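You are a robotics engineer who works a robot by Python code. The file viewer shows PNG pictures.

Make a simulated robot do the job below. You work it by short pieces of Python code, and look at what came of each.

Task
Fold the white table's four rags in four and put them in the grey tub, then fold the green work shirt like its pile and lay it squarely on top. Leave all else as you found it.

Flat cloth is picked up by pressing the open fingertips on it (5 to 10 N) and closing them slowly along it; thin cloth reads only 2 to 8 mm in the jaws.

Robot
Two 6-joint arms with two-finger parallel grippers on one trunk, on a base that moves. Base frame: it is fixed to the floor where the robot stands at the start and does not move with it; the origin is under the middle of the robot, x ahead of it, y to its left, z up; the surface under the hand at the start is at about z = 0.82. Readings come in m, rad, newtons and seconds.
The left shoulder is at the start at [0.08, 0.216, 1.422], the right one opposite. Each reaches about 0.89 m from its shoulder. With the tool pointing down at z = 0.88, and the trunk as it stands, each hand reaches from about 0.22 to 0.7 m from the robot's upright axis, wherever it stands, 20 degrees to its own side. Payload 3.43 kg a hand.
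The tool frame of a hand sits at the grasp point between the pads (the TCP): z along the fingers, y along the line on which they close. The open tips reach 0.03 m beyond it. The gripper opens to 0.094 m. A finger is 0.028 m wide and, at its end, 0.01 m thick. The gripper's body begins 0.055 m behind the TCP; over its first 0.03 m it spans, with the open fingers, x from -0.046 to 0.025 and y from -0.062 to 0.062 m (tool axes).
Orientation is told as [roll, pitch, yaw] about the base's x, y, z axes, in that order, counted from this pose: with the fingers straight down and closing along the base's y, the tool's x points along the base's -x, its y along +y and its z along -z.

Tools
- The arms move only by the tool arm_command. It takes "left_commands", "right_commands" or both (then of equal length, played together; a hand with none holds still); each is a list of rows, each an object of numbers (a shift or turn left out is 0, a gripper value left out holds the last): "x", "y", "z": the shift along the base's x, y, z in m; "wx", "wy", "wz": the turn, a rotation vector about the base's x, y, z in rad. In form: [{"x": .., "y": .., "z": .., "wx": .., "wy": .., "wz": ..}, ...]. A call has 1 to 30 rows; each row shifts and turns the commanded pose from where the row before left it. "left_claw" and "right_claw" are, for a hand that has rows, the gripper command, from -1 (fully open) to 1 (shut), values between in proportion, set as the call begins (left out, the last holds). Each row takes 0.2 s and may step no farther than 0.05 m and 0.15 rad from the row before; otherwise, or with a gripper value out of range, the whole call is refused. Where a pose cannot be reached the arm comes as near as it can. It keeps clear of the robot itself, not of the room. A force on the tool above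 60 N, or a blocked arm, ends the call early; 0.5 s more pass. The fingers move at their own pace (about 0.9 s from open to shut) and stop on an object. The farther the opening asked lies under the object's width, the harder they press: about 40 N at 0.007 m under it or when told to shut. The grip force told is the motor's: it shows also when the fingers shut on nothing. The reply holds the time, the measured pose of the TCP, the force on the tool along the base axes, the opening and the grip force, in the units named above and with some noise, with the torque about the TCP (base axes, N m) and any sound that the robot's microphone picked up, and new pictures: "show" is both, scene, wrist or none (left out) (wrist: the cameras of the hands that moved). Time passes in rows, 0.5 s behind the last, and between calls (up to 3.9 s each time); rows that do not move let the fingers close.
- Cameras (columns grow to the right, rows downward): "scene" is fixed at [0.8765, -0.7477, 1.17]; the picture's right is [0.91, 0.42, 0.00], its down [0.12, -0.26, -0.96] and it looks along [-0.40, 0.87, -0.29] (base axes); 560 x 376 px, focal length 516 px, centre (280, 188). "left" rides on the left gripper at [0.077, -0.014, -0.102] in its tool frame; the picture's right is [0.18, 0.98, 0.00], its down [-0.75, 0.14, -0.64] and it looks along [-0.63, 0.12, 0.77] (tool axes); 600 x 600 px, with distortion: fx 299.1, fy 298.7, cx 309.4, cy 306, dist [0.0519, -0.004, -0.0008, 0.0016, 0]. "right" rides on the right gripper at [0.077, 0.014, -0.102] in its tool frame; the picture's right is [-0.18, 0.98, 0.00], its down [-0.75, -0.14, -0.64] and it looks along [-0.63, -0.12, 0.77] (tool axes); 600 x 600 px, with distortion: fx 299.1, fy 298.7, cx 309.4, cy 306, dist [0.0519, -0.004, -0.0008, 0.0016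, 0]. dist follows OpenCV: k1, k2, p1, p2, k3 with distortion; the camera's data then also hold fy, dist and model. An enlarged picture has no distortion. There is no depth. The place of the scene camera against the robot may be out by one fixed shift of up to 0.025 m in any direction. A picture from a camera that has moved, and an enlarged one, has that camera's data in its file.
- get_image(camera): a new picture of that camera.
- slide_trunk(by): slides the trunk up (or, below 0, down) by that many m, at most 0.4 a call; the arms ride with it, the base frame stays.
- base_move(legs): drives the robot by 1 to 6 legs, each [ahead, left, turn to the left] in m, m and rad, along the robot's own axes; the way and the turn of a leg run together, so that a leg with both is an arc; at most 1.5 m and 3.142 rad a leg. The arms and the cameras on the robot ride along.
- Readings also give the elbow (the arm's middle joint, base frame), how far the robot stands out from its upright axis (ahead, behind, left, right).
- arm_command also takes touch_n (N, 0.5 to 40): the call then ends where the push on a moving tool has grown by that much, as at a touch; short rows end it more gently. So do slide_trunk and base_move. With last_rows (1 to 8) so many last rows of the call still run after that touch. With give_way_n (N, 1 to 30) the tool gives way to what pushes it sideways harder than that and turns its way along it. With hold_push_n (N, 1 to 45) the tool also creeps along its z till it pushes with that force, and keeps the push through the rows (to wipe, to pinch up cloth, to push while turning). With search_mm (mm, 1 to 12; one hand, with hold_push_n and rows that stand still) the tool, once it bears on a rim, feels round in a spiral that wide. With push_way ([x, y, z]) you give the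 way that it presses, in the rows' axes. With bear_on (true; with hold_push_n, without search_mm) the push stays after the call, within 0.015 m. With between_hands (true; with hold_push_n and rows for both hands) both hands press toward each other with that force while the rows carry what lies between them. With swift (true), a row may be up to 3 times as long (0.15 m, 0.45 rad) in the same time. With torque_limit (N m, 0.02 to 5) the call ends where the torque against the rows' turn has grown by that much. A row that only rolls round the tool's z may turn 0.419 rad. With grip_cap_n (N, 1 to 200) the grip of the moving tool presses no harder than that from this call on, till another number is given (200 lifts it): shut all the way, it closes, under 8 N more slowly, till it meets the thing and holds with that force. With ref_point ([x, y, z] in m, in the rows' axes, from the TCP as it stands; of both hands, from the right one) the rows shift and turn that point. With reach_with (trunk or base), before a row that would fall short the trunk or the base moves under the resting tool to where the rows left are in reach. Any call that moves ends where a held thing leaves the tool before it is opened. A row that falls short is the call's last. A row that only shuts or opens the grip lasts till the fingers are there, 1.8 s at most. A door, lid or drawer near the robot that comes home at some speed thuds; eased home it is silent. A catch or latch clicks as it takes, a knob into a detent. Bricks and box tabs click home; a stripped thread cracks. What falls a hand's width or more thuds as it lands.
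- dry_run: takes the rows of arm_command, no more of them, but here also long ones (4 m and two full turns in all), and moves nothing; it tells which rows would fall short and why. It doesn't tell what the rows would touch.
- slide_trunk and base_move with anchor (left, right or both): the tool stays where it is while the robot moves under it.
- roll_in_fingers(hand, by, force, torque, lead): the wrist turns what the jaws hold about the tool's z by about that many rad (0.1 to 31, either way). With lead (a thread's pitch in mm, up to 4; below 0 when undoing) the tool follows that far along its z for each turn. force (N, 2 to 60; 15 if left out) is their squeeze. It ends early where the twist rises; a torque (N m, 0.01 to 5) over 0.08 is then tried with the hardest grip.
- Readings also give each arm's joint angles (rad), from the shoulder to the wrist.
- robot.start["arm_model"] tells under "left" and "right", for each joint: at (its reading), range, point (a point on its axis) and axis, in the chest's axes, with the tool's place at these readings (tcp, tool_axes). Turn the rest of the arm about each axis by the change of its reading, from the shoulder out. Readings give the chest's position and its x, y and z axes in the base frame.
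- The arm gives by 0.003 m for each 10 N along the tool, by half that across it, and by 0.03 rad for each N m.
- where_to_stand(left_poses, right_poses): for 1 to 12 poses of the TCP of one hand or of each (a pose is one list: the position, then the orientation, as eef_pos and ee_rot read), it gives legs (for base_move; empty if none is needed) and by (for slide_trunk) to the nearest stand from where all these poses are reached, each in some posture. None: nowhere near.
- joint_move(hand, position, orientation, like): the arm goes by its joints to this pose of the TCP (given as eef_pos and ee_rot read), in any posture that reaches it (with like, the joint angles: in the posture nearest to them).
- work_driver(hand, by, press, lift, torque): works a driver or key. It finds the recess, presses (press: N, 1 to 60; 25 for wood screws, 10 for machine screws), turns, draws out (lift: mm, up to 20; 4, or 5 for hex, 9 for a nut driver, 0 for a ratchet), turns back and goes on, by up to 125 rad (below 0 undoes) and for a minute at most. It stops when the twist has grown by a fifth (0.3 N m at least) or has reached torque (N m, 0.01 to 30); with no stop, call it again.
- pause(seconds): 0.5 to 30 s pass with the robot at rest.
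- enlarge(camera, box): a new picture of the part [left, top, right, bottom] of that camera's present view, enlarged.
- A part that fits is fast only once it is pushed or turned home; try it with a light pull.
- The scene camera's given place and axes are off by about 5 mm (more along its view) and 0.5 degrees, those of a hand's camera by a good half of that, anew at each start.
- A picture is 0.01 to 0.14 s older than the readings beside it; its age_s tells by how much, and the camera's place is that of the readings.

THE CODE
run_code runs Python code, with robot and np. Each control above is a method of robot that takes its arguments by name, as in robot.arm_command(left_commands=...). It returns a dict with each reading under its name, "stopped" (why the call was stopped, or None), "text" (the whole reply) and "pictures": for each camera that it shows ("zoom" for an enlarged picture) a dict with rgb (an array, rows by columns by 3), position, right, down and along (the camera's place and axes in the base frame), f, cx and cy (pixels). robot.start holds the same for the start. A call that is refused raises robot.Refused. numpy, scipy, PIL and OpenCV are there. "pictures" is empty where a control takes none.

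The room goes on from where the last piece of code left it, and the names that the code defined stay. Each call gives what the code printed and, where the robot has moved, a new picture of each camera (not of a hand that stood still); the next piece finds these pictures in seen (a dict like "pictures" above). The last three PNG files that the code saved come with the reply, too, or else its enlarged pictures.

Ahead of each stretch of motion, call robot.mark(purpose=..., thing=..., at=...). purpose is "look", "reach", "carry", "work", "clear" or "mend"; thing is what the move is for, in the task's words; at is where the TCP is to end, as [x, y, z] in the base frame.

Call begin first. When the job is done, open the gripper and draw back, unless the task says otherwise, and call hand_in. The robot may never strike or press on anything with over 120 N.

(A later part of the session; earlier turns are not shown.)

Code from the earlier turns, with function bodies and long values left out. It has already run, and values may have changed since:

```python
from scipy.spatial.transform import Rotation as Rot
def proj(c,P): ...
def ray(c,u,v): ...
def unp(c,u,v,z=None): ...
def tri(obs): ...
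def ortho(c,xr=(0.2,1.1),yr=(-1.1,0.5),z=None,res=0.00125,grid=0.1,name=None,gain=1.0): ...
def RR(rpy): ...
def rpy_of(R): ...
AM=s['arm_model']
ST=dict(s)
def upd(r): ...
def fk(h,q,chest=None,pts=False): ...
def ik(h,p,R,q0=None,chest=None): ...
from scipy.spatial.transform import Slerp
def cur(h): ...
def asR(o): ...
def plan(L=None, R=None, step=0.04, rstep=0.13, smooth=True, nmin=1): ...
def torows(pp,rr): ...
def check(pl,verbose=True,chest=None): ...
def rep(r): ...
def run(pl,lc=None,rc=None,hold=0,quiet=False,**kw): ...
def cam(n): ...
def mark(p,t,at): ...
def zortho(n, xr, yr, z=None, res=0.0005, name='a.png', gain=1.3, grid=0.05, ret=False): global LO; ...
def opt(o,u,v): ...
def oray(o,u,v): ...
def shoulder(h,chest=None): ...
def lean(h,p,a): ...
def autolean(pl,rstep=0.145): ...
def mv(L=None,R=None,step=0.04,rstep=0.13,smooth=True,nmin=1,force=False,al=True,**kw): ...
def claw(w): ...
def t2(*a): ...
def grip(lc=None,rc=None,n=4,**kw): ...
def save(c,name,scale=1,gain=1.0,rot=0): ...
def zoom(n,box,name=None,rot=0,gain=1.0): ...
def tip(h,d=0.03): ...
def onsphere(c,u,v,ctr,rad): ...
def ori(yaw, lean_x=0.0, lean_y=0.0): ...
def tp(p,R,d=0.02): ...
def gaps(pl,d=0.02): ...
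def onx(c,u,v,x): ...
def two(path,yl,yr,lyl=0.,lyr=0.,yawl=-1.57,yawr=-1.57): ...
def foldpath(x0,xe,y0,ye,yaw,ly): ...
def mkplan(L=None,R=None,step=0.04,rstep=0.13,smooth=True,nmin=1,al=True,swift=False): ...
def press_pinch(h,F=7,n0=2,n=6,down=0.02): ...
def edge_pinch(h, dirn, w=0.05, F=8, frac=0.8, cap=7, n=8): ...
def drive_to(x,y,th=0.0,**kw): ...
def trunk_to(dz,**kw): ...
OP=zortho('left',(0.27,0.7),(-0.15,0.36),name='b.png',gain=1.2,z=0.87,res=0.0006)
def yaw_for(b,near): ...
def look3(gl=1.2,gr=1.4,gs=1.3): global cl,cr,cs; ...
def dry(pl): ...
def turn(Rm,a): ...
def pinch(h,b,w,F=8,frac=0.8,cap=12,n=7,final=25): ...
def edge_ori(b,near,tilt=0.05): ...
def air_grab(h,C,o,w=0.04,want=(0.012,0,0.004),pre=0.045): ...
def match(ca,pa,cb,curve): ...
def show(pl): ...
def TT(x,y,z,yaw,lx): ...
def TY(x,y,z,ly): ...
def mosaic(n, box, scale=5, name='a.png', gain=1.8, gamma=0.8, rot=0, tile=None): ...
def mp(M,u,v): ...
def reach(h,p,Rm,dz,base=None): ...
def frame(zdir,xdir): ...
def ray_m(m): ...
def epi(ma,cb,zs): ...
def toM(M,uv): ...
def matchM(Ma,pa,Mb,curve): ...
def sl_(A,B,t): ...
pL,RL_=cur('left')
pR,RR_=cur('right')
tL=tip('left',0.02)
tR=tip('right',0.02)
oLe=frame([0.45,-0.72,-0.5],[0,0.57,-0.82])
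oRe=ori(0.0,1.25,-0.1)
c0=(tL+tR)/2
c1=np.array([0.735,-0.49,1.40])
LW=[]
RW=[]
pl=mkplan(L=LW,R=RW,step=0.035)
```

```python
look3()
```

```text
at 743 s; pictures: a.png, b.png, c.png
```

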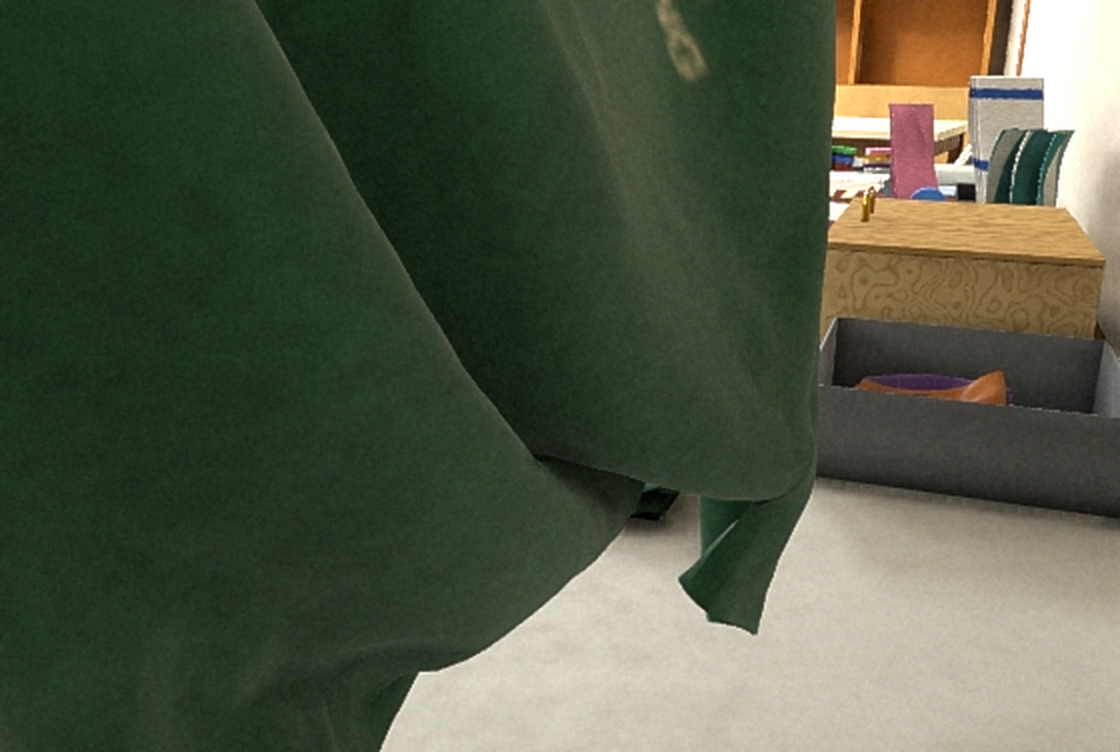

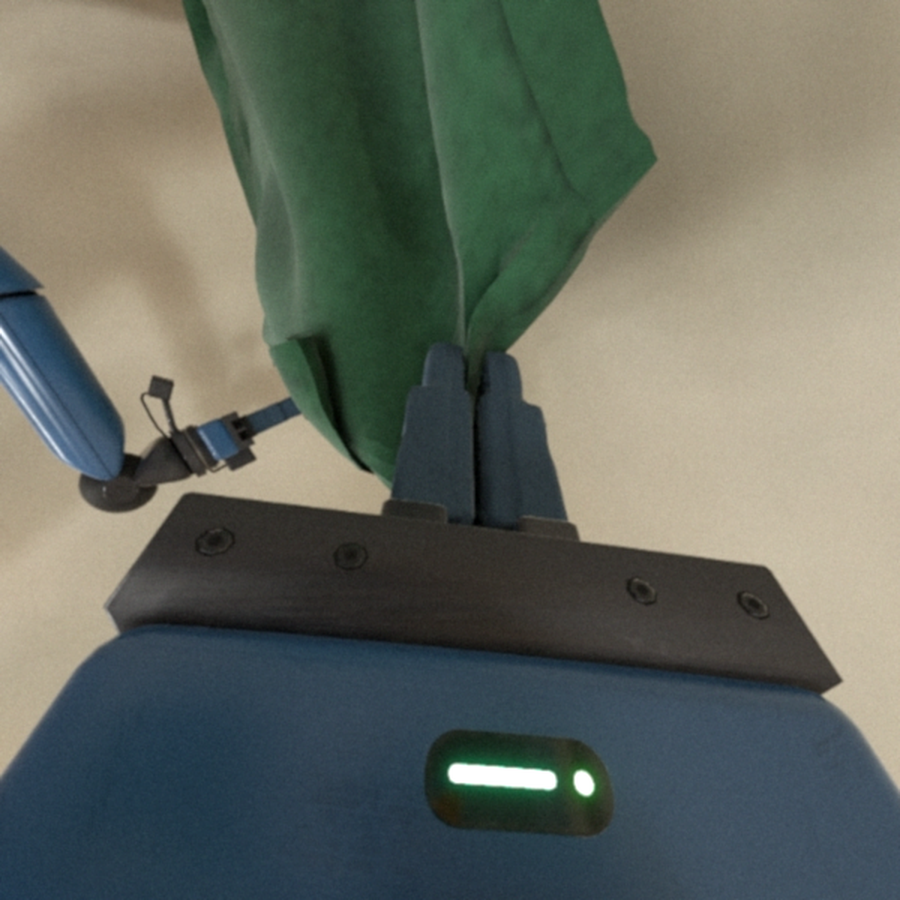

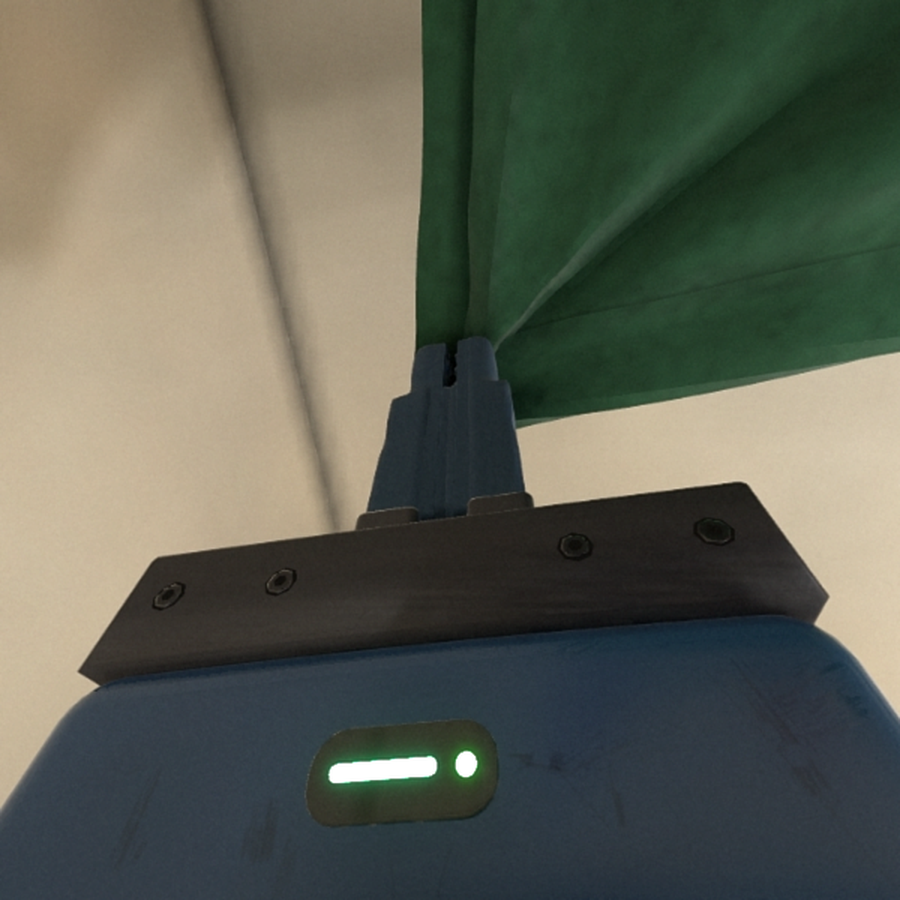

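```python
bs=(-0.16,-0.293)
for dz in (-0.09,0.0,0.05):
  for z in (1.36,1.2,1.06):
    f_=(z-1.06)/0.34
    oLx=sl_(ori(-1.57,0.6,-0.2),oLe,f_);oRx=sl_(ori(0.0,0.55,0),ori(0.3,1.25,0.1),f_)
    print(dz,z,'L',*reach('left',tp([0.255,-0.19,z-0.02],oLx)[0],oLx,dz,bs),'R',*reach('right',tp([0.295,-0.785,z+0.02],oRx)[0],oRx,dz,bs))
print(ST['stands out'])
```

```text
-0.09 1.36 L [ 0.3   0.83  0.    2.57  1.48 -2.01 -0.06] 0.0089 0.216 R [ 1.05  0.94  0.    2.25  1.13 -1.99 -0.14] 0.0 0.0
-0.09 1.2 L [ 0.08  0.28  0.    2.57  0.82 -2.01 -0.92] 0.0524 0.24 R [ 0.96  0.56  0.    2.31  0.84 -2.01 -0.35] 0.011 0.126
-0.09 1.06 L [-0.33  0.02  0.    2.57 -0.   -1.99 -1.25] 0.0162 0.043 R [ 0.83  0.35  0.    2.2   0.48 -2.01 -0.49] 0.0126 0.107
0.0 1.36 L [ 0.25  0.5   0.    2.57  1.3  -2.01 -0.41] 0.0208 0.171 R [ 1.05  0.66  0.    2.33  1.06 -1.9  -0.33] 0.0 0.0
0.0 1.2 L [-0.02  0.1   0.    2.57  0.57 -2.01 -1.06] 0.0274 0.069 R [ 0.93  0.39  0.    2.29  0.72 -1.99 -0.5 ] 0.0 0.0
0.0 1.06 L [-0.33 -0.26  0.    2.47 -0.   -1.58 -1.25] 0.0 0.0 R [ 0.82  0.24  0.    2.09  0.42 -1.91 -0.59] 0.0 0.0
0.05 1.36 L [ 0.22  0.35  0.    2.57  1.18 -2.01 -0.57] 0.0215 0.117 R [ 1.05  0.51  0.    2.34  1.02 -1.83 -0.46] 0.0 0.0
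0.05 1.2 L [-0.05 -0.06  0.    2.57  0.47 -1.87 -1.15] 0.0102 0.031 R [ 0.93  0.27  0.    2.25  0.68 -1.86 -0.61] 0.0 0.0
0.05 1.06 L [-0.33 -0.33  0.    2.35 -0.   -1.39 -1.24] 0.0 0.0 R [ 0.82  0.17  0.    2.01  0.4  -1.77 -0.66] 0.0 0.0
[0.69, 0.39, 0.38, 0.54]
at 743 s; pictures: none, as the robot has not moved
```

```python
bs=(-0.26,-0.285)
for dz in (-0.09,):
  for z in (1.40,1.3,1.2,1.06):
    f_=(z-1.06)/0.34
    oLx=sl_(ori(-1.57,0.62,-0.15),frame([0.72,-0.58,-0.35],[0,0.57,-0.82]),f_);oRx=sl_(ori(0.0,0.55,-0.1),ori(0.0,1.25,-0.1),f_)
    print(dz,z,'L',*reach('left',tp([0.255,-0.185,z-0.02],oLx)[0],oLx,dz,bs),'R',*reach('right',tp([0.29,-0.785,z+0.01],oRx)[0],oRx,dz,bs))
print(tip('left',0.02),tip('right',0.02))
cs=cam('scene');print('wooden table leg',unp(cs,48,292,0.0),unp(cs,103,222,0.0))
```

```text
-0.09 1.4 L [ 0.09  0.87  0.    2.46  0.85 -2.01 -0.3 ] 0.0051 0.062 R [ 0.81  0.99  0.    2.12  0.72 -1.86 -0.1 ] 0.0 0.0
-0.09 1.3 L [ 0.02  0.61  0.    2.51  0.67 -2.01 -0.66] 0.0101 0.103 R [ 0.77  0.83  0.    2.14  0.62 -1.96 -0.21] 0.0 0.0
-0.09 1.2 L [-0.1   0.4   0.    2.5   0.37 -2.01 -0.99] 0.0085 0.072 R [ 0.72  0.68  0.    2.1   0.48 -1.99 -0.33] 0.0 0.0
-0.09 1.06 L [-0.27  0.19  0.    2.34 -0.02 -1.89 -1.31] 0.0 0.0 R [ 0.64  0.52  0.    1.94  0.26 -1.94 -0.48] 0.0 0.0
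[ 0.72104835 -0.19869324  1.39962502] [ 0.7487532  -0.78095557  1.40020673]
wooden table leg [-1.02079382  0.76462654  0.        ] [-1.45066595  1.58386805  0.        ]
at 743 s; pictures: none, as the robot has not moved
```

```python
mark('work','green work shirt',[0.24,-0.18,1.06])
drive_to(-0.26,-0.283)
```

```text
t=745.5 stop=None
  L p=[ 0.3722 -0.1764  1.4102] rot=[ 0.489 -0.967 -1.578] F=[-3.9  2.3 -3.6] open=0.0066 g=35
  R p=[ 0.39   -0.7721  1.4067] rot=[-0.244 -1.248  0.175] F=[-4.4  0.1 -1.3] open=0.0022 g=23
  base [-0.26, -0.2798, -0.002] [-0.2617, -0.2819, 1.3345]
at 746 s; pictures: scene, right, left
```

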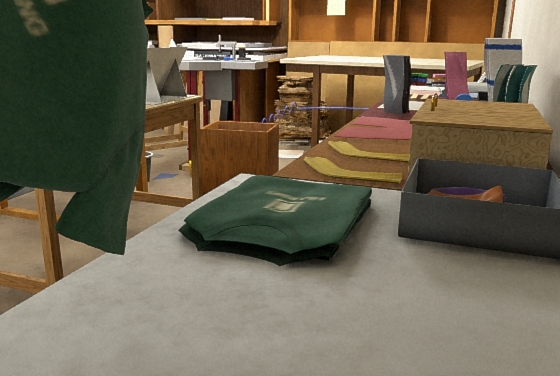

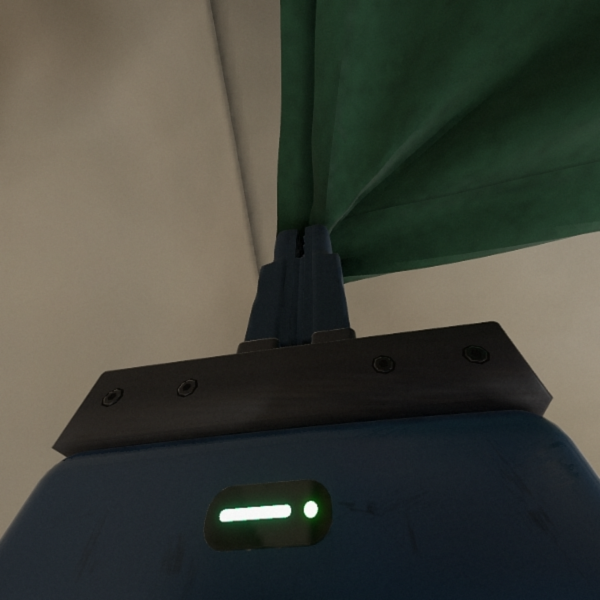

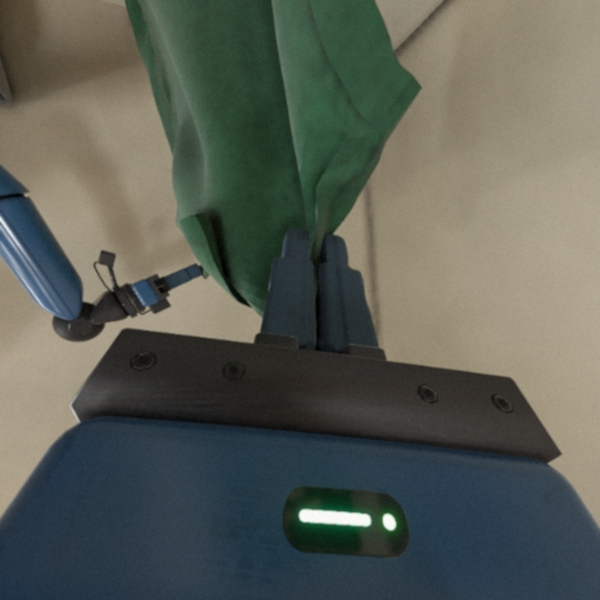

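```python
oL1=frame([0.75,-0.55,-0.33],[0,0.57,-0.82]);oL4=ori(-1.5,0.6,-0.12);oR1=ori(0.0,1.25,-0.1);oR4=ori(0.07,0.55,-0.1)
LW=[tp([0.30,-0.205,1.385],sl_(oLe,oL1,0.6)),tp([0.243,-0.215,1.35],oL1),tp([0.238,-0.218,1.19],sl_(oL1,oL4,0.45)),tp([0.25,-0.218,1.02],oL4)]
RW=[tp([0.335,-0.795,1.405],oR1),tp([0.28,-0.81,1.385],oR1),tp([0.275,-0.815,1.23],sl_(oR1,oR4,0.45)),tp([0.29,-0.815,1.06],oR4)]
pl=mkplan(L=LW,R=RW,step=0.032);print(gaps(pl,0.02))
if check(pl) and dry(pl): run(pl)
```

```text
[0.583 0.584 0.585 0.586 0.587 0.588 0.589 0.59  0.591 0.592 0.594 0.595
 0.596 0.597 0.597 0.597 0.597 0.597 0.597 0.597 0.597 0.598 0.598 0.598
 0.597 0.597 0.597 0.597 0.597 0.597 0.597 0.597 0.598 0.598 0.598 0.598
 0.599 0.599 0.6   0.6   0.6  ]
left rows 40 worst 0.0029 m 0.006 rad at 28 max joint step 0.15 q [-0.39  0.17  0.    2.27 -0.12 -1.84 -1.17]
right rows 40 worst 0.0000 m 0.000 rad at 17 max joint step 0.03 q [ 0.7   0.54  0.    1.85  0.28 -1.88 -0.61]
left hand would fall short: row 12, 27 (row 12: joint 3 at its end (1 is at the shoulder); short by 0.007 m and 0.035 rad; the last pose is in reach with the trunk moved by 0.05 m; with reach_with the robot looks for a place from which the rows are in reach)
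at 749 s; pictures: scene
```

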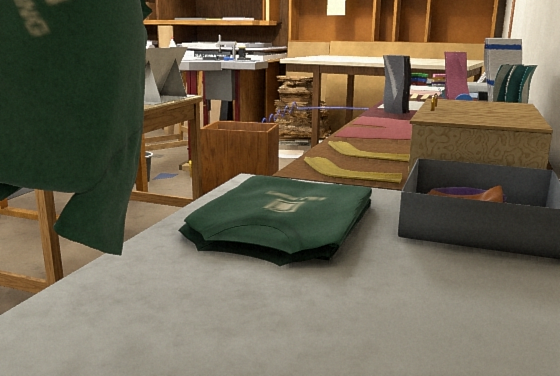

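```python
trunk_to(-0.02,anchor='both')
LW=[tp([0.305,-0.205,1.385],sl_(oLe,oL1,0.6)),tp([0.25,-0.215,1.35],oL1),tp([0.247,-0.218,1.19],sl_(oL1,oL4,0.45)),tp([0.25,-0.218,1.02],oL4)]
pl=mkplan(L=LW,R=RW,step=0.032);print(gaps(pl,0.02))
if check(pl) and dry(pl): run(pl)
```

```text
t=752.1 stop=None
  L p=[ 0.3738 -0.1762  1.4091] rot=[ 0.485 -0.965 -1.576] F=[-1.7  2.7 -3.5] open=0.0066 g=36
  R p=[ 0.3914 -0.7713  1.4063] rot=[-0.244 -1.246  0.175] F=[-4.3  0.3 -0.9] open=0.0022 g=24
[0.583 0.584 0.586 0.587 0.588 0.59  0.591 0.592 0.594 0.595 0.596 0.596
 0.596 0.597 0.597 0.597 0.597 0.598 0.598 0.598 0.598 0.598 0.599 0.599
 0.599 0.599 0.599 0.599 0.599 0.599 0.6   0.6  ]
left rows 31 worst 0.0030 m 0.008 rad at 15 max joint step 0.18 q [-0.4   0.05  0.    2.17 -0.11 -1.62 -1.15]
right rows 31 worst 0.0000 m 0.000 rad at 12 max joint step 0.04 q [ 0.7   0.43  0.    1.79  0.27 -1.72 -0.66]
left hand would fall short: row 12, 15 (row 12: joint 3 at its end (1 is at the shoulder); short by 0.005 m and 0.035 rad; another posture of the arm reaches the last pose; with reach_with the robot looks for a place from which the rows are in reach)
at 753 s; pictures: scene
```

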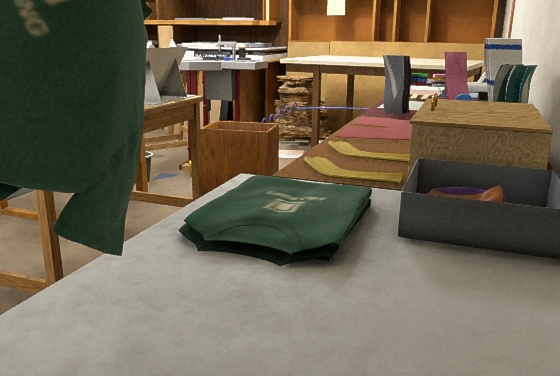

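```python
def margin(h,p,Rm,q0=None,chest=None):
    q,e,er=ik(h,np.array(p,float),Rm,q0,chest);rg=np.array(AM[h]['range'])
    m=min(rg[3,1]-q[3],2.007-abs(q[5]),q[3]-0.25,1.86-abs(q[0]),2.86-abs(q[4]),3.0-abs(q[6]))
    return (m if e<1e-3 and er<0.01 else -1-e),q
for z,x in ((1.35,0.25),(1.27,0.248),(1.19,0.247),(1.1,0.248),(1.02,0.25)):
    best=[]
    for az in np.arange(-1.3,0.1,0.1):
        for el in np.arange(-0.1,1.3,0.1):
            Rm=frame([np.cos(az)*np.cos(el),np.sin(az)*np.cos(el),-np.sin(el)],[0,0.7,-0.7] if el<0.7 else [0,1,-0.3])
            m,q=margin('left',tp([x,-0.217,z],Rm)[0],Rm);best.append((round(m,3),round(az,1),round(el,1)))
    best.sort(reverse=True);print(z,[(float(a),float(b_),float(c_)) for a,b_,c_ in best[:6]])
```

```text
1.35 [(0.391, -1.3, -0.1), (0.377, -1.3, 0.0), (0.369, -1.3, 0.1), (0.315, -1.2, -0.1), (0.3, -1.2, 0.0), (0.292, -1.2, 0.1)]
1.27 [(0.467, -1.3, -0.1), (0.438, -1.3, 0.0), (0.413, -1.3, 0.1), (0.394, -1.2, -0.1), (0.363, -1.2, 0.0), (0.338, -1.2, 0.1)]
1.19 [(0.569, -1.3, -0.1), (0.53, -1.2, -0.1), (0.515, -1.3, 0.0), (0.485, -1.2, 0.0), (0.465, -1.1, -0.1), (0.452, -1.3, 0.1)]
1.1 [(0.688, -1.1, -0.1), (0.66, -1.2, -0.1), (0.63, -1.0, -0.1), (0.63, -1.2, 0.0), (0.626, -1.1, 0.0), (0.589, -1.2, 0.1)]
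1.02 [(0.837, -1.0, -0.1), (0.809, -1.0, 0.0), (0.758, -0.9, 0.0), (0.758, -1.1, -0.1), (0.757, -1.1, 0.0), (0.755, -0.9, -0.1)]
at 753 s; pictures: none, as the robot has not moved
```

```python
oL1=frame([0.33,-0.92,-0.22],[0,0.3,-0.95]);oL2=frame([0.35,-0.85,-0.38],[0,0.45,-0.9]);oL4=frame([0.42,-0.5,-0.76],[0,0.85,-0.5])
LW=[tp([0.305,-0.205,1.385],sl_(oLe,oL1,0.7)),tp([0.245,-0.215,1.35],oL1),tp([0.24,-0.218,1.19],oL2),tp([0.25,-0.218,1.02],oL4)]
pl=mkplan(L=LW,R=RW,step=0.03);print(gaps(pl,0.02))
if check(pl) and dry(pl): run(pl)
```

```text
[0.583 0.586 0.589 0.592 0.595 0.597 0.598 0.599 0.599 0.6   0.6   0.599
 0.599 0.599 0.599 0.6   0.6  ]
left rows 16 worst 0.0000 m 0.000 rad at 3 max joint step 0.12 q [-0.12  0.05  0.    2.12  0.46 -1.61 -1.19]
right rows 16 worst 0.0000 m 0.000 rad at 4 max joint step 0.08 q [ 0.7   0.43  0.    1.79  0.27 -1.72 -0.66]
every row is in reach
t=756.4 stop=None
  L p=[ 0.2409 -0.208   1.0358] rot=[ 0.447 -0.574 -1.592] F=[-1.5  2.7 -3.4] open=0.0066 g=36
  R p=[ 0.2786 -0.8129  1.077 ] rot=[-0.159 -0.541  0.117] F=[-2.3 -0.1 -0.6] open=0.0022 g=23
  left joints allow a turn about the tool's z of: [1.745, -4.189]
  right joints allow a turn about the tool's z of: [3.665, -2.269]
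at 756 s; pictures: scene, right, left
```

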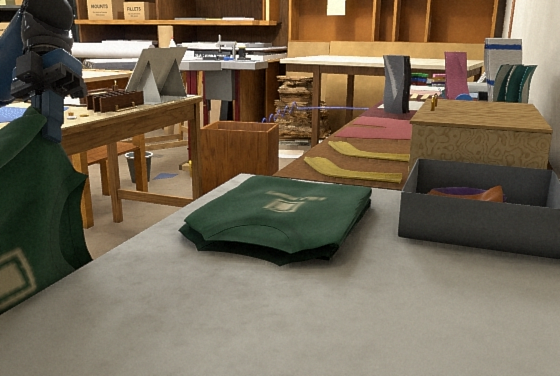

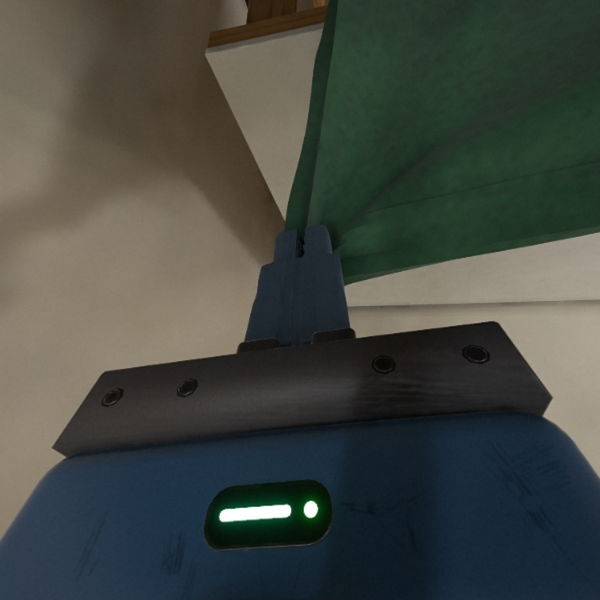

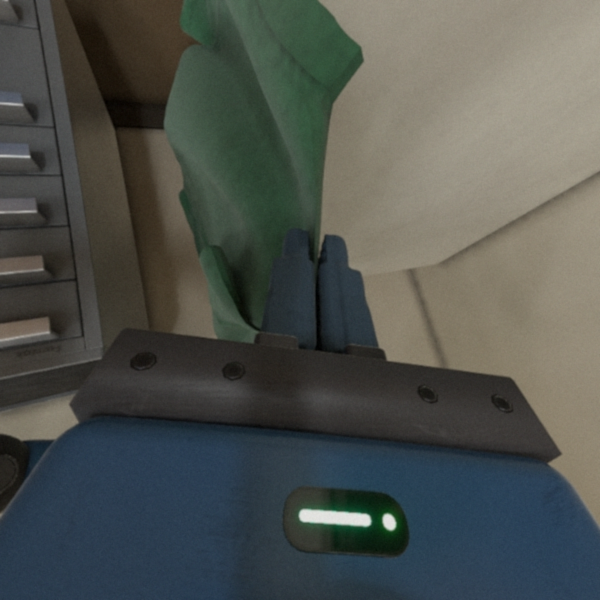

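```python
cl=cam('left')
for uv in ((103,360),(0,382),(55,0),(148,335),(50,330)):
    d=ray(cl,*uv)
    print(uv,[ (cl['position']+d*(yy-cl['position'][1])/d[1]).round(3) for yy in (-0.66,-0.9,-1.1)])
print(ST['right_elbow'],ST['left_elbow'],ST['stands out'])
zoom('left',[0,0,300,460],'a.png',gain=1.6,rot=180);
```

```text
(103, 360) [array([ 0.086, -0.66 ,  0.97 ]), array([ 0.043, -0.9  ,  0.929]), array([ 0.007, -1.1  ,  0.896])]
(0, 382) [array([-0.028, -0.66 ,  0.972]), array([-0.12 , -0.9  ,  0.933]), array([-0.196, -1.1  ,  0.9  ])]
(55, 0) [array([ 0.097, -0.66 ,  0.257]), array([ 0.059, -0.9  , -0.086]), array([ 0.027, -1.1  , -0.373])]
(148, 335) [array([ 0.151, -0.66 ,  0.943]), array([ 0.135, -0.9  ,  0.891]), array([ 0.122, -1.1  ,  0.848])]
(50, 330) [array([ 0.028, -0.66 ,  0.909]), array([-0.04 , -0.9  ,  0.843]), array([-0.097, -1.1  ,  0.788])]
[-0.0389, -0.616, 1.087] [-0.126, -0.072, 1.041] [0.57, 0.39, 0.38, 0.58]
at 760 s; pictures: a.png
```

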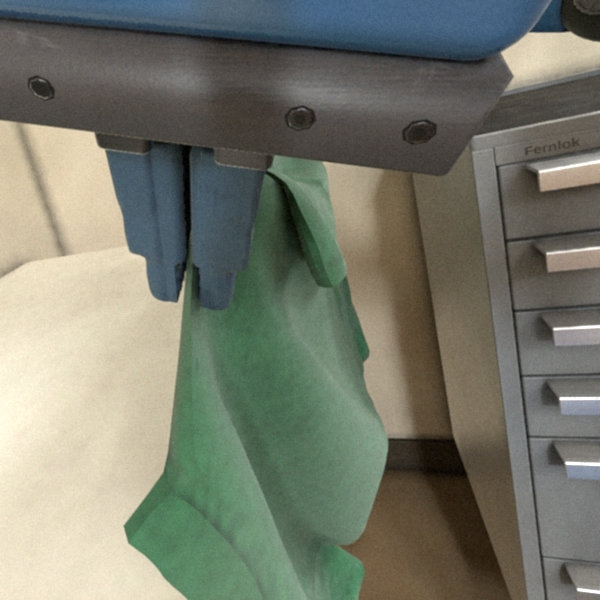

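```python
mark('work','green work shirt',[0.57,-0.21,1.035])
drive_to(0.07,-0.285)
print(ST['right_elbow'])
```

```text
t=763.8 stop=None
  L p=[ 0.5739 -0.2098  1.035 ] rot=[ 0.445 -0.574 -1.588] F=[-3.8  1.3 -3.6] open=0.0066 g=35
  R p=[ 0.6138 -0.8155  1.0762] rot=[-0.157 -0.539  0.119] F=[-1.9  0.1 -0.6] open=0.0022 g=23
  base [0.0723, -0.2871, 0.003] [0.0731, -0.285, 1.401]
[0.294, -0.619, 1.088]
at 764 s; pictures: scene, right, left
```

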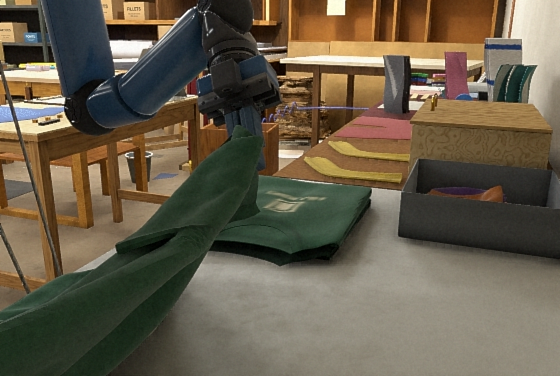

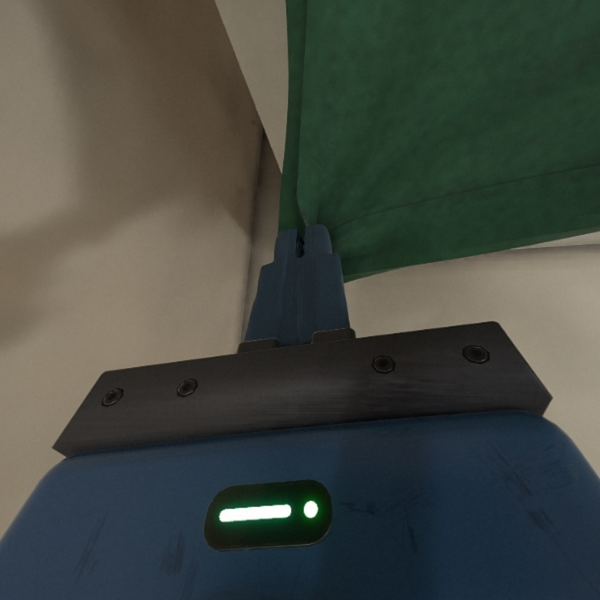

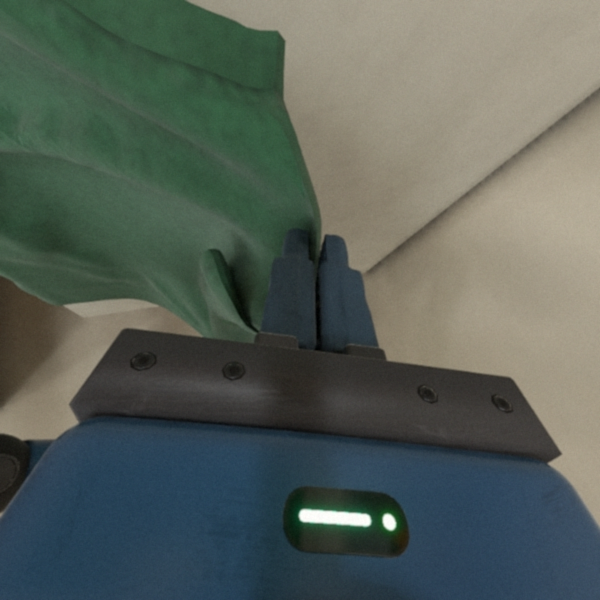

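```python
mark('work','green work shirt',[0.66,-0.215,0.92])
trunk_to(-0.11)
oL5=ori(-1.5,0.0,-0.25);oR5=ori(0.07,0.2,-0.1)
pl=mkplan(L=[tp([0.66,-0.213,0.905],oL5)],R=[tp([0.715,-0.812,0.935],oR5)],step=0.025);print(gaps(pl,0.02))
if check(pl) and dry(pl): run(pl)
MS=mosaic('scene',[0,170,400,376],scale=2.8,name='a.png',gain=1.8,gamma=0.8)
```

```text
t=765.5 stop=None
  L p=[ 0.5724 -0.2099  0.9472] rot=[ 0.447 -0.574 -1.588] F=[-3.   1.8 -2.2] open=0.0066 g=35
  R p=[ 0.612  -0.8155  0.989 ] rot=[-0.159 -0.543  0.12 ] F=[-2.3 -0.6 -0.5] open=0.0022 g=23
[0.6   0.601 0.601 0.601 0.602 0.602]
left rows 5 worst 0.0000 m 0.000 rad at 1 max joint step 0.16 q [-0.17  0.53  0.    1.49  0.27 -1.96 -1.22]
right rows 5 worst 0.0000 m 0.000 rad at 3 max joint step 0.18 q [ 0.51  0.79  0.    1.12  0.01 -1.69 -0.58]
every row is in reach
t=767.4 stop=None
  L p=[ 0.6592 -0.2079  0.924 ] rot=[-0.019 -0.251 -1.498] F=[-2.8  2.3  0.6] open=0.0066 g=36
  R p=[ 0.7097 -0.8098  0.9552] rot=[-0.115 -0.19   0.08 ] F=[-1.5 -0.2 -0.2] open=0.0022 g=24
  left joints allow a turn about the tool's z of: [1.745, -4.189]
  right joints allow a turn about the tool's z of: [3.491, -2.443]
at 768 s; pictures: scene, right, left, a.png
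```

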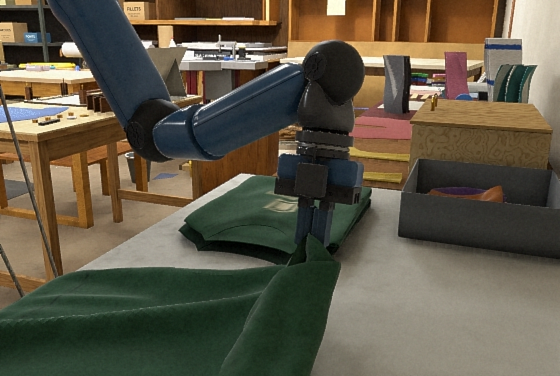

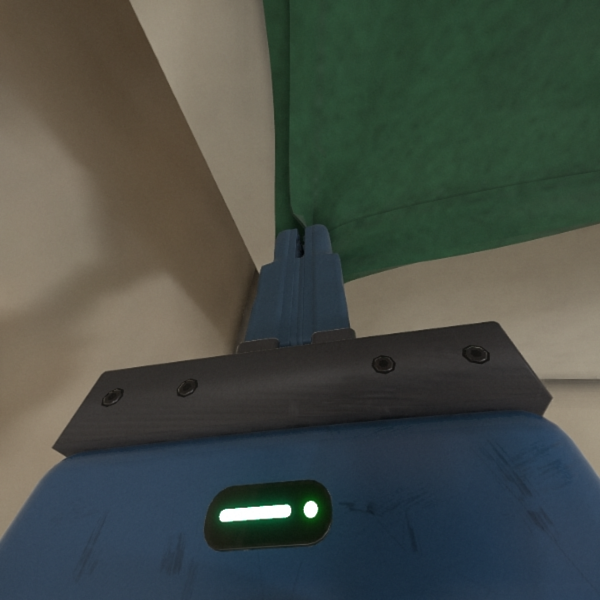

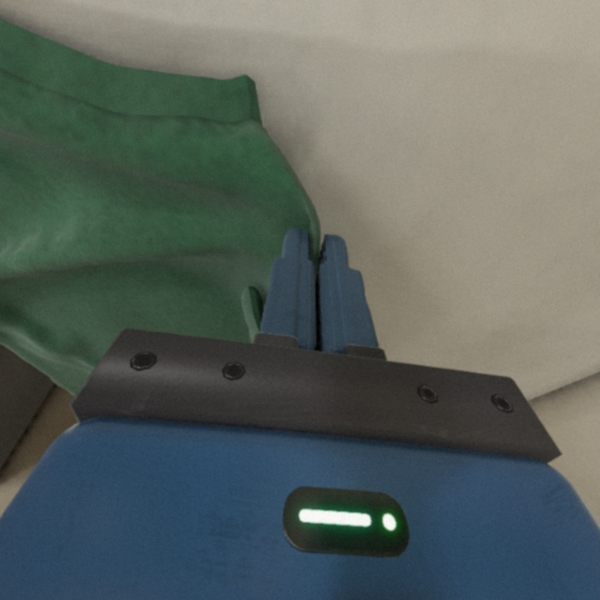

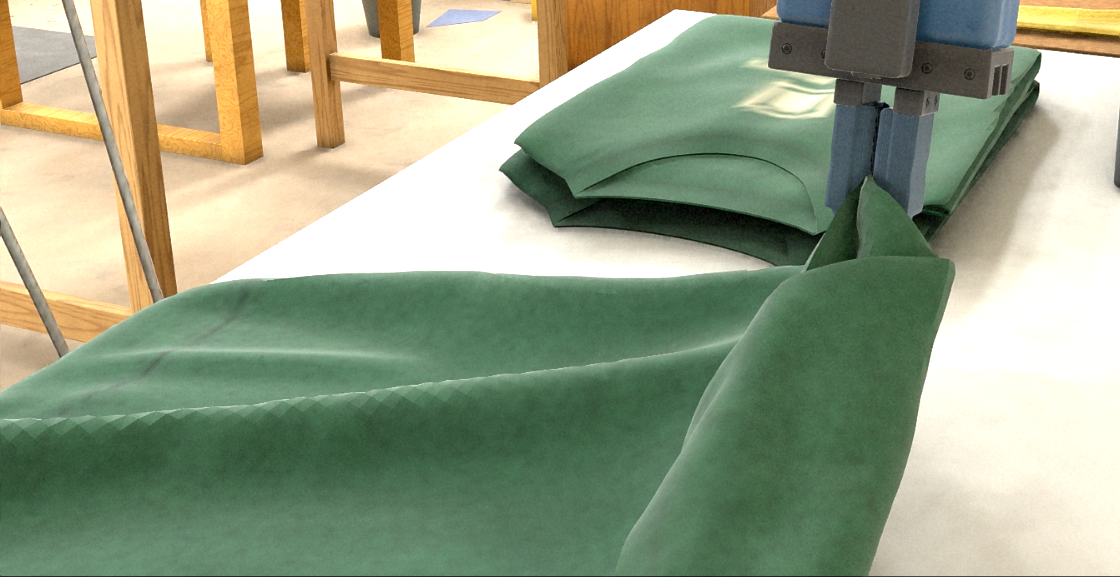

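```python
for n_,a_ in (('shoulder end N',(250,287)),('armhole',(200,335)),('armhole',(130,380)),('armhole',(62,415)),('edge',(215,283)),('top',(480,272)),('top',(780,270))):
    print(n_,unp(*mp(MS,*a_),0.828).round(3))
cl=cam('left')
for uv in ((246,76),(262,122),(0,18),(130,70)): print(uv,unp(cl,*uv,0.83).round(3),unp(cl,*uv,0.85).round(3))
cr=cam('right')
for uv in ((263,0),(273,120),(290,0)): print(uv,unp(cr,*uv,0.825).round(3))
print(tip('left',0.03),tip('right',0.03))
```

```text
shoulder end N [ 0.329 -0.237  0.828]
armhole [ 0.346 -0.287  0.828]
armhole [ 0.35  -0.333  0.828]
armhole [ 0.347 -0.368  0.828]
edge [ 0.309 -0.241  0.828]
top [ 0.428 -0.171  0.828]
top [ 0.574 -0.1    0.828]
(246, 76) [ 0.613 -0.172  0.83 ] [ 0.617 -0.165  0.85 ]
(262, 122) [ 0.623 -0.19   0.83 ] [ 0.625 -0.18   0.85 ]
(0, 18) [ 0.51  -0.183  0.83 ] [ 0.525 -0.174  0.85 ]
(130, 70) [ 0.56  -0.186  0.83 ] [ 0.569 -0.177  0.85 ]
(263, 0) [ 0.638 -0.833  0.825]
(273, 120) [ 0.689 -0.84   0.825]
(290, 0) [ 0.639 -0.82   0.825]
[ 0.65917339 -0.21537156  0.89494531] [ 0.71558544 -0.8127816   0.92593446]
at 769 s; pictures: none, as the robot has not moved
```

```python
MP=mosaic('scene',[170,165,385,275],scale=5,name='a.png',gain=1.8,gamma=0.8)
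def opx(u,v):
    P_=np.array([OP['xr'][1]-v*OP['res'],OP['yr'][1]-u*OP['res'],OP['z']]);uv=proj(OP['c'],P_[None])[0];return (OP['c'],uv[0],uv[1])
for n_,a_,b_ in (('neck near',(577,197),(729,476)),('neck far',(815,235),(710,263)),('shoulder near',(515,143),(688,570)),('lower neck near',(556,226),(725,507)),('front neck low',(690,153),(604,370))):
    p_,e_=tri([mp(MS,*a_),opx(*b_)]);print(n_,p_.round(4),round(e_[0],4))
```

```text
neck near [ 0.4324 -0.0861  0.8393] 0.0033
neck far [ 0.5805 -0.0744  0.8372] 0.0032
shoulder near [ 0.3659 -0.0544  0.8521] 0.0043
lower neck near [ 0.4191 -0.0898  0.82  ] 0.0032
front neck low [ 0.4794 -0.0085  0.8544] 0.0103
at 769 s; pictures: a.png
```

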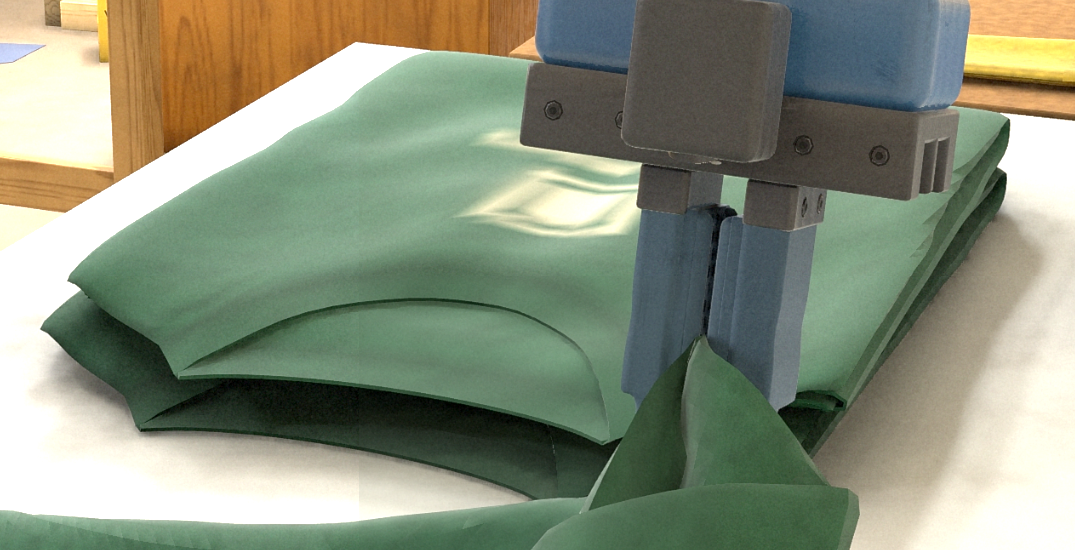

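```python
mark('work','green work shirt',[0.645,-0.21,0.865])
def T3(x,y,z,Rm): return tp([x,y,z],Rm,0.03)
LW=[T3(0.680,-0.214,0.868,ori(-1.5,0.1,-0.2)),T3(0.680,-0.214,0.855,ori(-1.5,0.4,-0.15)),T3(0.668,-0.214,0.843,ori(-1.5,0.75,-0.1))]
RW=[T3(0.735,-0.814,0.882,ori(0.07,0.25,-0.1)),T3(0.695,-0.816,0.872,ori(0.07,0.3,-0.1)),T3(0.645,-0.817,0.843,ori(0.07,0.35,-0.1))]
pl=mkplan(L=LW,R=RW,step=0.018);print(gaps(pl,0.025))
if check(pl) and dry(pl): run(pl)
MS=mosaic('scene',[0,170,400,376],scale=2.8,name='a.png',gain=1.8,gamma=0.8)
```

```text
[0.602 0.602 0.603 0.603 0.603 0.603 0.603 0.603 0.603 0.603]
left rows 9 worst 0.0000 m 0.000 rad at 9 max joint step 0.12 q [-0.33  0.08  0.    1.79 -0.15 -1.13 -1.16]
right rows 9 worst 0.0000 m 0.000 rad at 2 max joint step 0.12 q [ 0.62  0.46  0.    1.41  0.12 -1.53 -0.67]
every row is in reach
t=771.4 stop=None
  L p=[ 0.6485 -0.2107  0.8643] rot=[ 0.747 -0.14  -1.553] F=[-1.8  1.3  0.1] open=0.0066 g=36
  R p=[ 0.6362 -0.8141  0.8699] rot=[-0.127 -0.342  0.091] F=[-0.5 -0.9  0.6] open=0.0022 g=23
  left joints allow a turn about the tool's z of: [1.745, -4.014]
  right joints allow a turn about the tool's z of: [3.665, -2.269]
at 772 s; pictures: scene, right, left, a.png
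```

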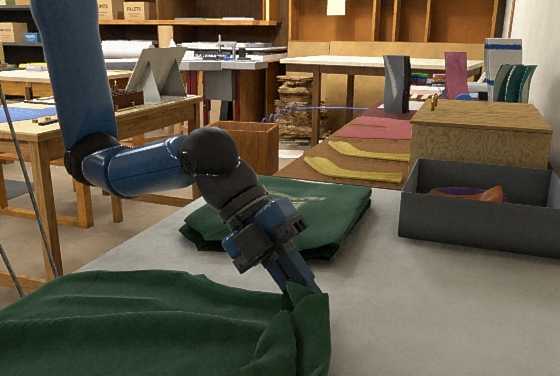

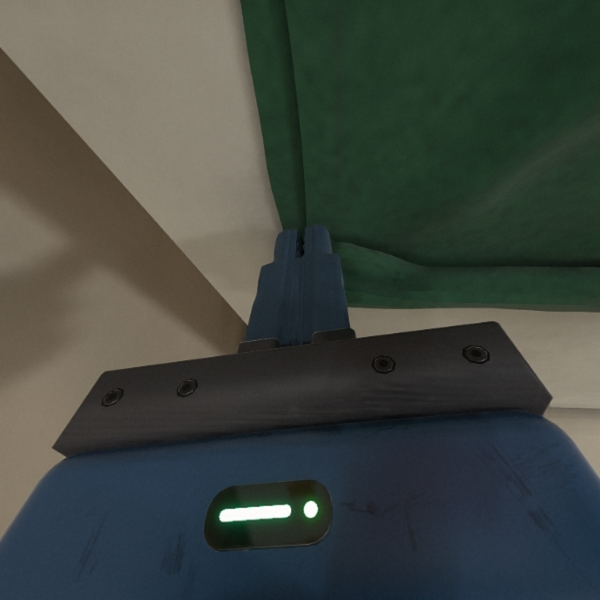

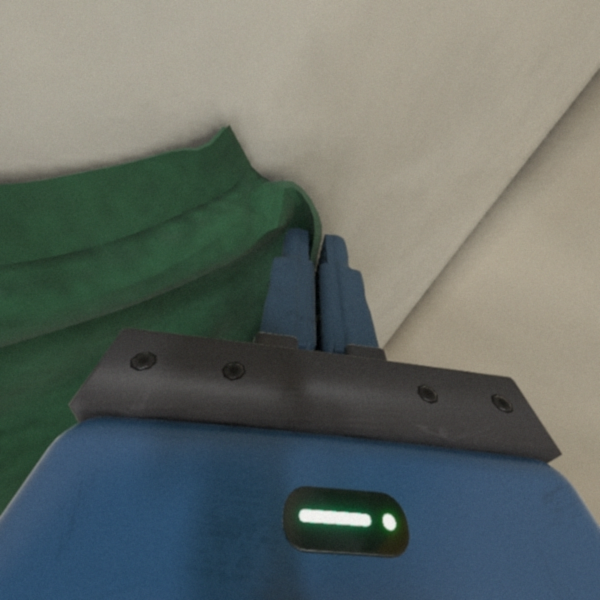

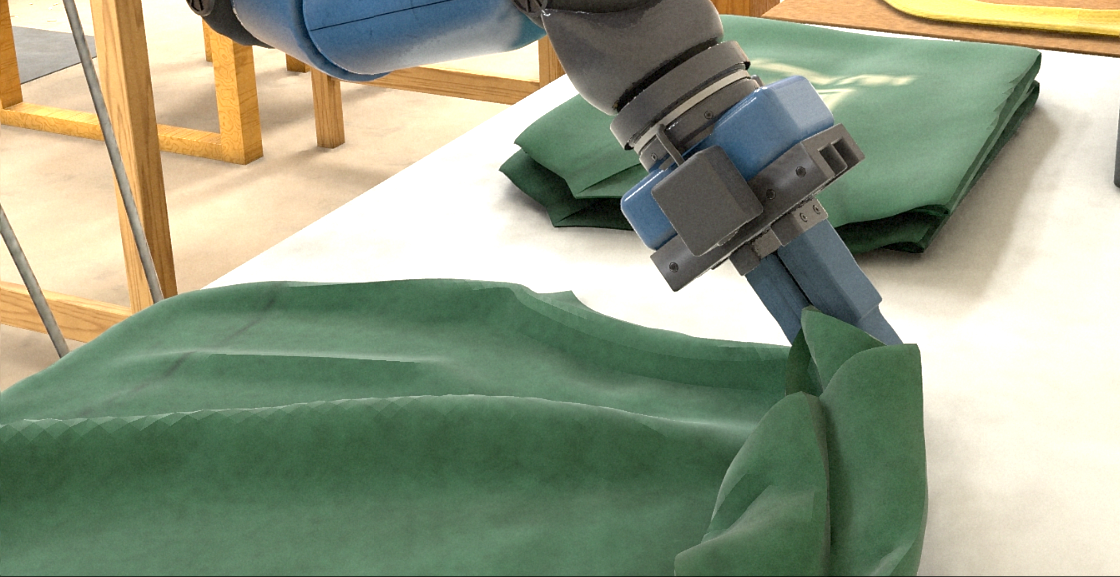

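```python
zortho('right',(0.56,0.80),(-0.90,-0.58),z=0.83,res=0.0005,name='a.png',gain=2.0,grid=0.02);
zortho('left',(0.52,0.76),(-0.36,-0.12),z=0.83,res=0.0004,name='b.png',gain=1.7,grid=0.02);
for a_ in ((925,480),(915,570),(680,565),(572,292),(830,560)): print(a_,unp(*mp(MS,*a_),0.835).round(3))
```

```text
(925, 480) [ 0.715 -0.265  0.835]
(915, 570) [ 0.731 -0.32   0.835]
(680, 565) [ 0.652 -0.354  0.835]
(572, 292) [ 0.494 -0.182  0.835]
(830, 560) [ 0.701 -0.328  0.835]
at 777 s; pictures: a.png, b.png
```

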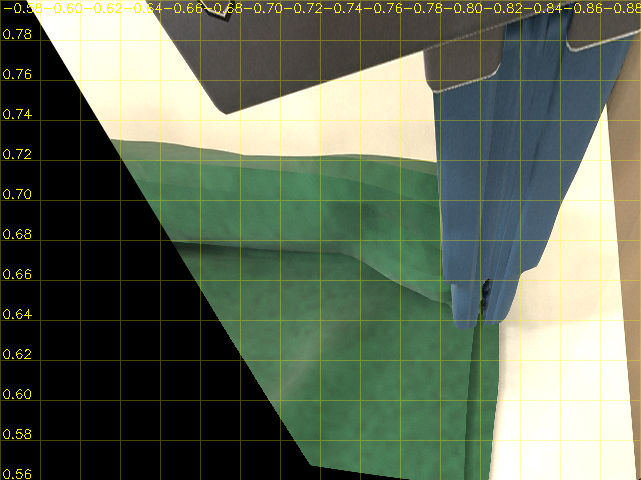

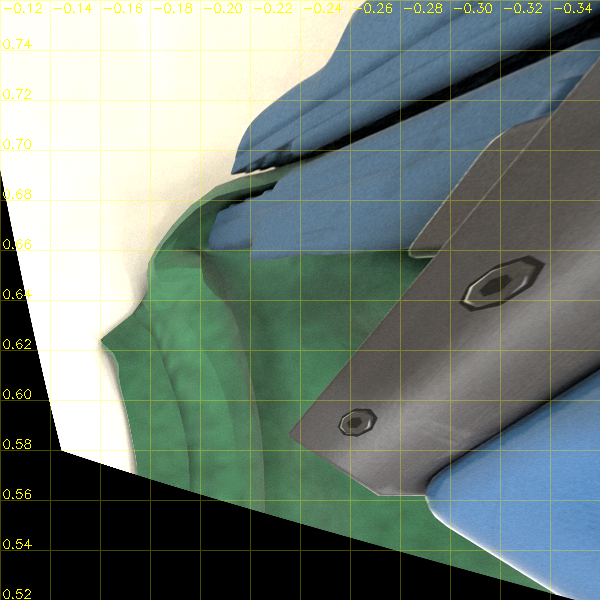

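```python
mark('clear','green work shirt',[0.60,-0.30,1.0])
grip(lc=claw(0.028),n=2)
mv(L=[T3(0.64,-0.19,0.872,ori(-1.5,0.7,-0.1)),T3(0.615,-0.19,0.92,ori(-1.2,0.4,-0.05)),([0.61,-0.33,1.03],ori(-0.3,0.1))],step=0.03,lc=claw(0.045))
zortho('left',(0.50,0.80),(-0.62,-0.12),z=0.835,res=0.0005,name='a.png',gain=1.7,grid=0.05);
MS=mosaic('scene',[0,170,400,376],scale=2.8,name='b.png',gain=1.8,gamma=0.8)
```

```text
t=778.3 stop=None
  L p=[ 0.6482 -0.211   0.8642] rot=[ 0.749 -0.14  -1.555] F=[-0.2  2.5  0. ] open=0.0276 g=0
  R p=[ 0.6356 -0.8141  0.8701] rot=[-0.127 -0.344  0.091] F=[-0.4 -0.6 -0.2] open=0.0022 g=23
  left joints allow a turn about the tool's z of: [1.745, -4.014]
t=782.0 stop=None
  L p=[ 0.6102 -0.3305  1.03  ] rot=[-0.044 -0.41  -0.283] F=[-1.2  1.7 -1.5] open=0.0447 g=0
  R p=[ 0.6357 -0.8144  0.8699] rot=[-0.127 -0.344  0.091] F=[-1.3 -0.6  0.5] open=0.0022 g=23
  left joints allow a turn about the tool's z of: [3.142, -2.793]
at 782 s; pictures: scene, left, a.png, b.png
```

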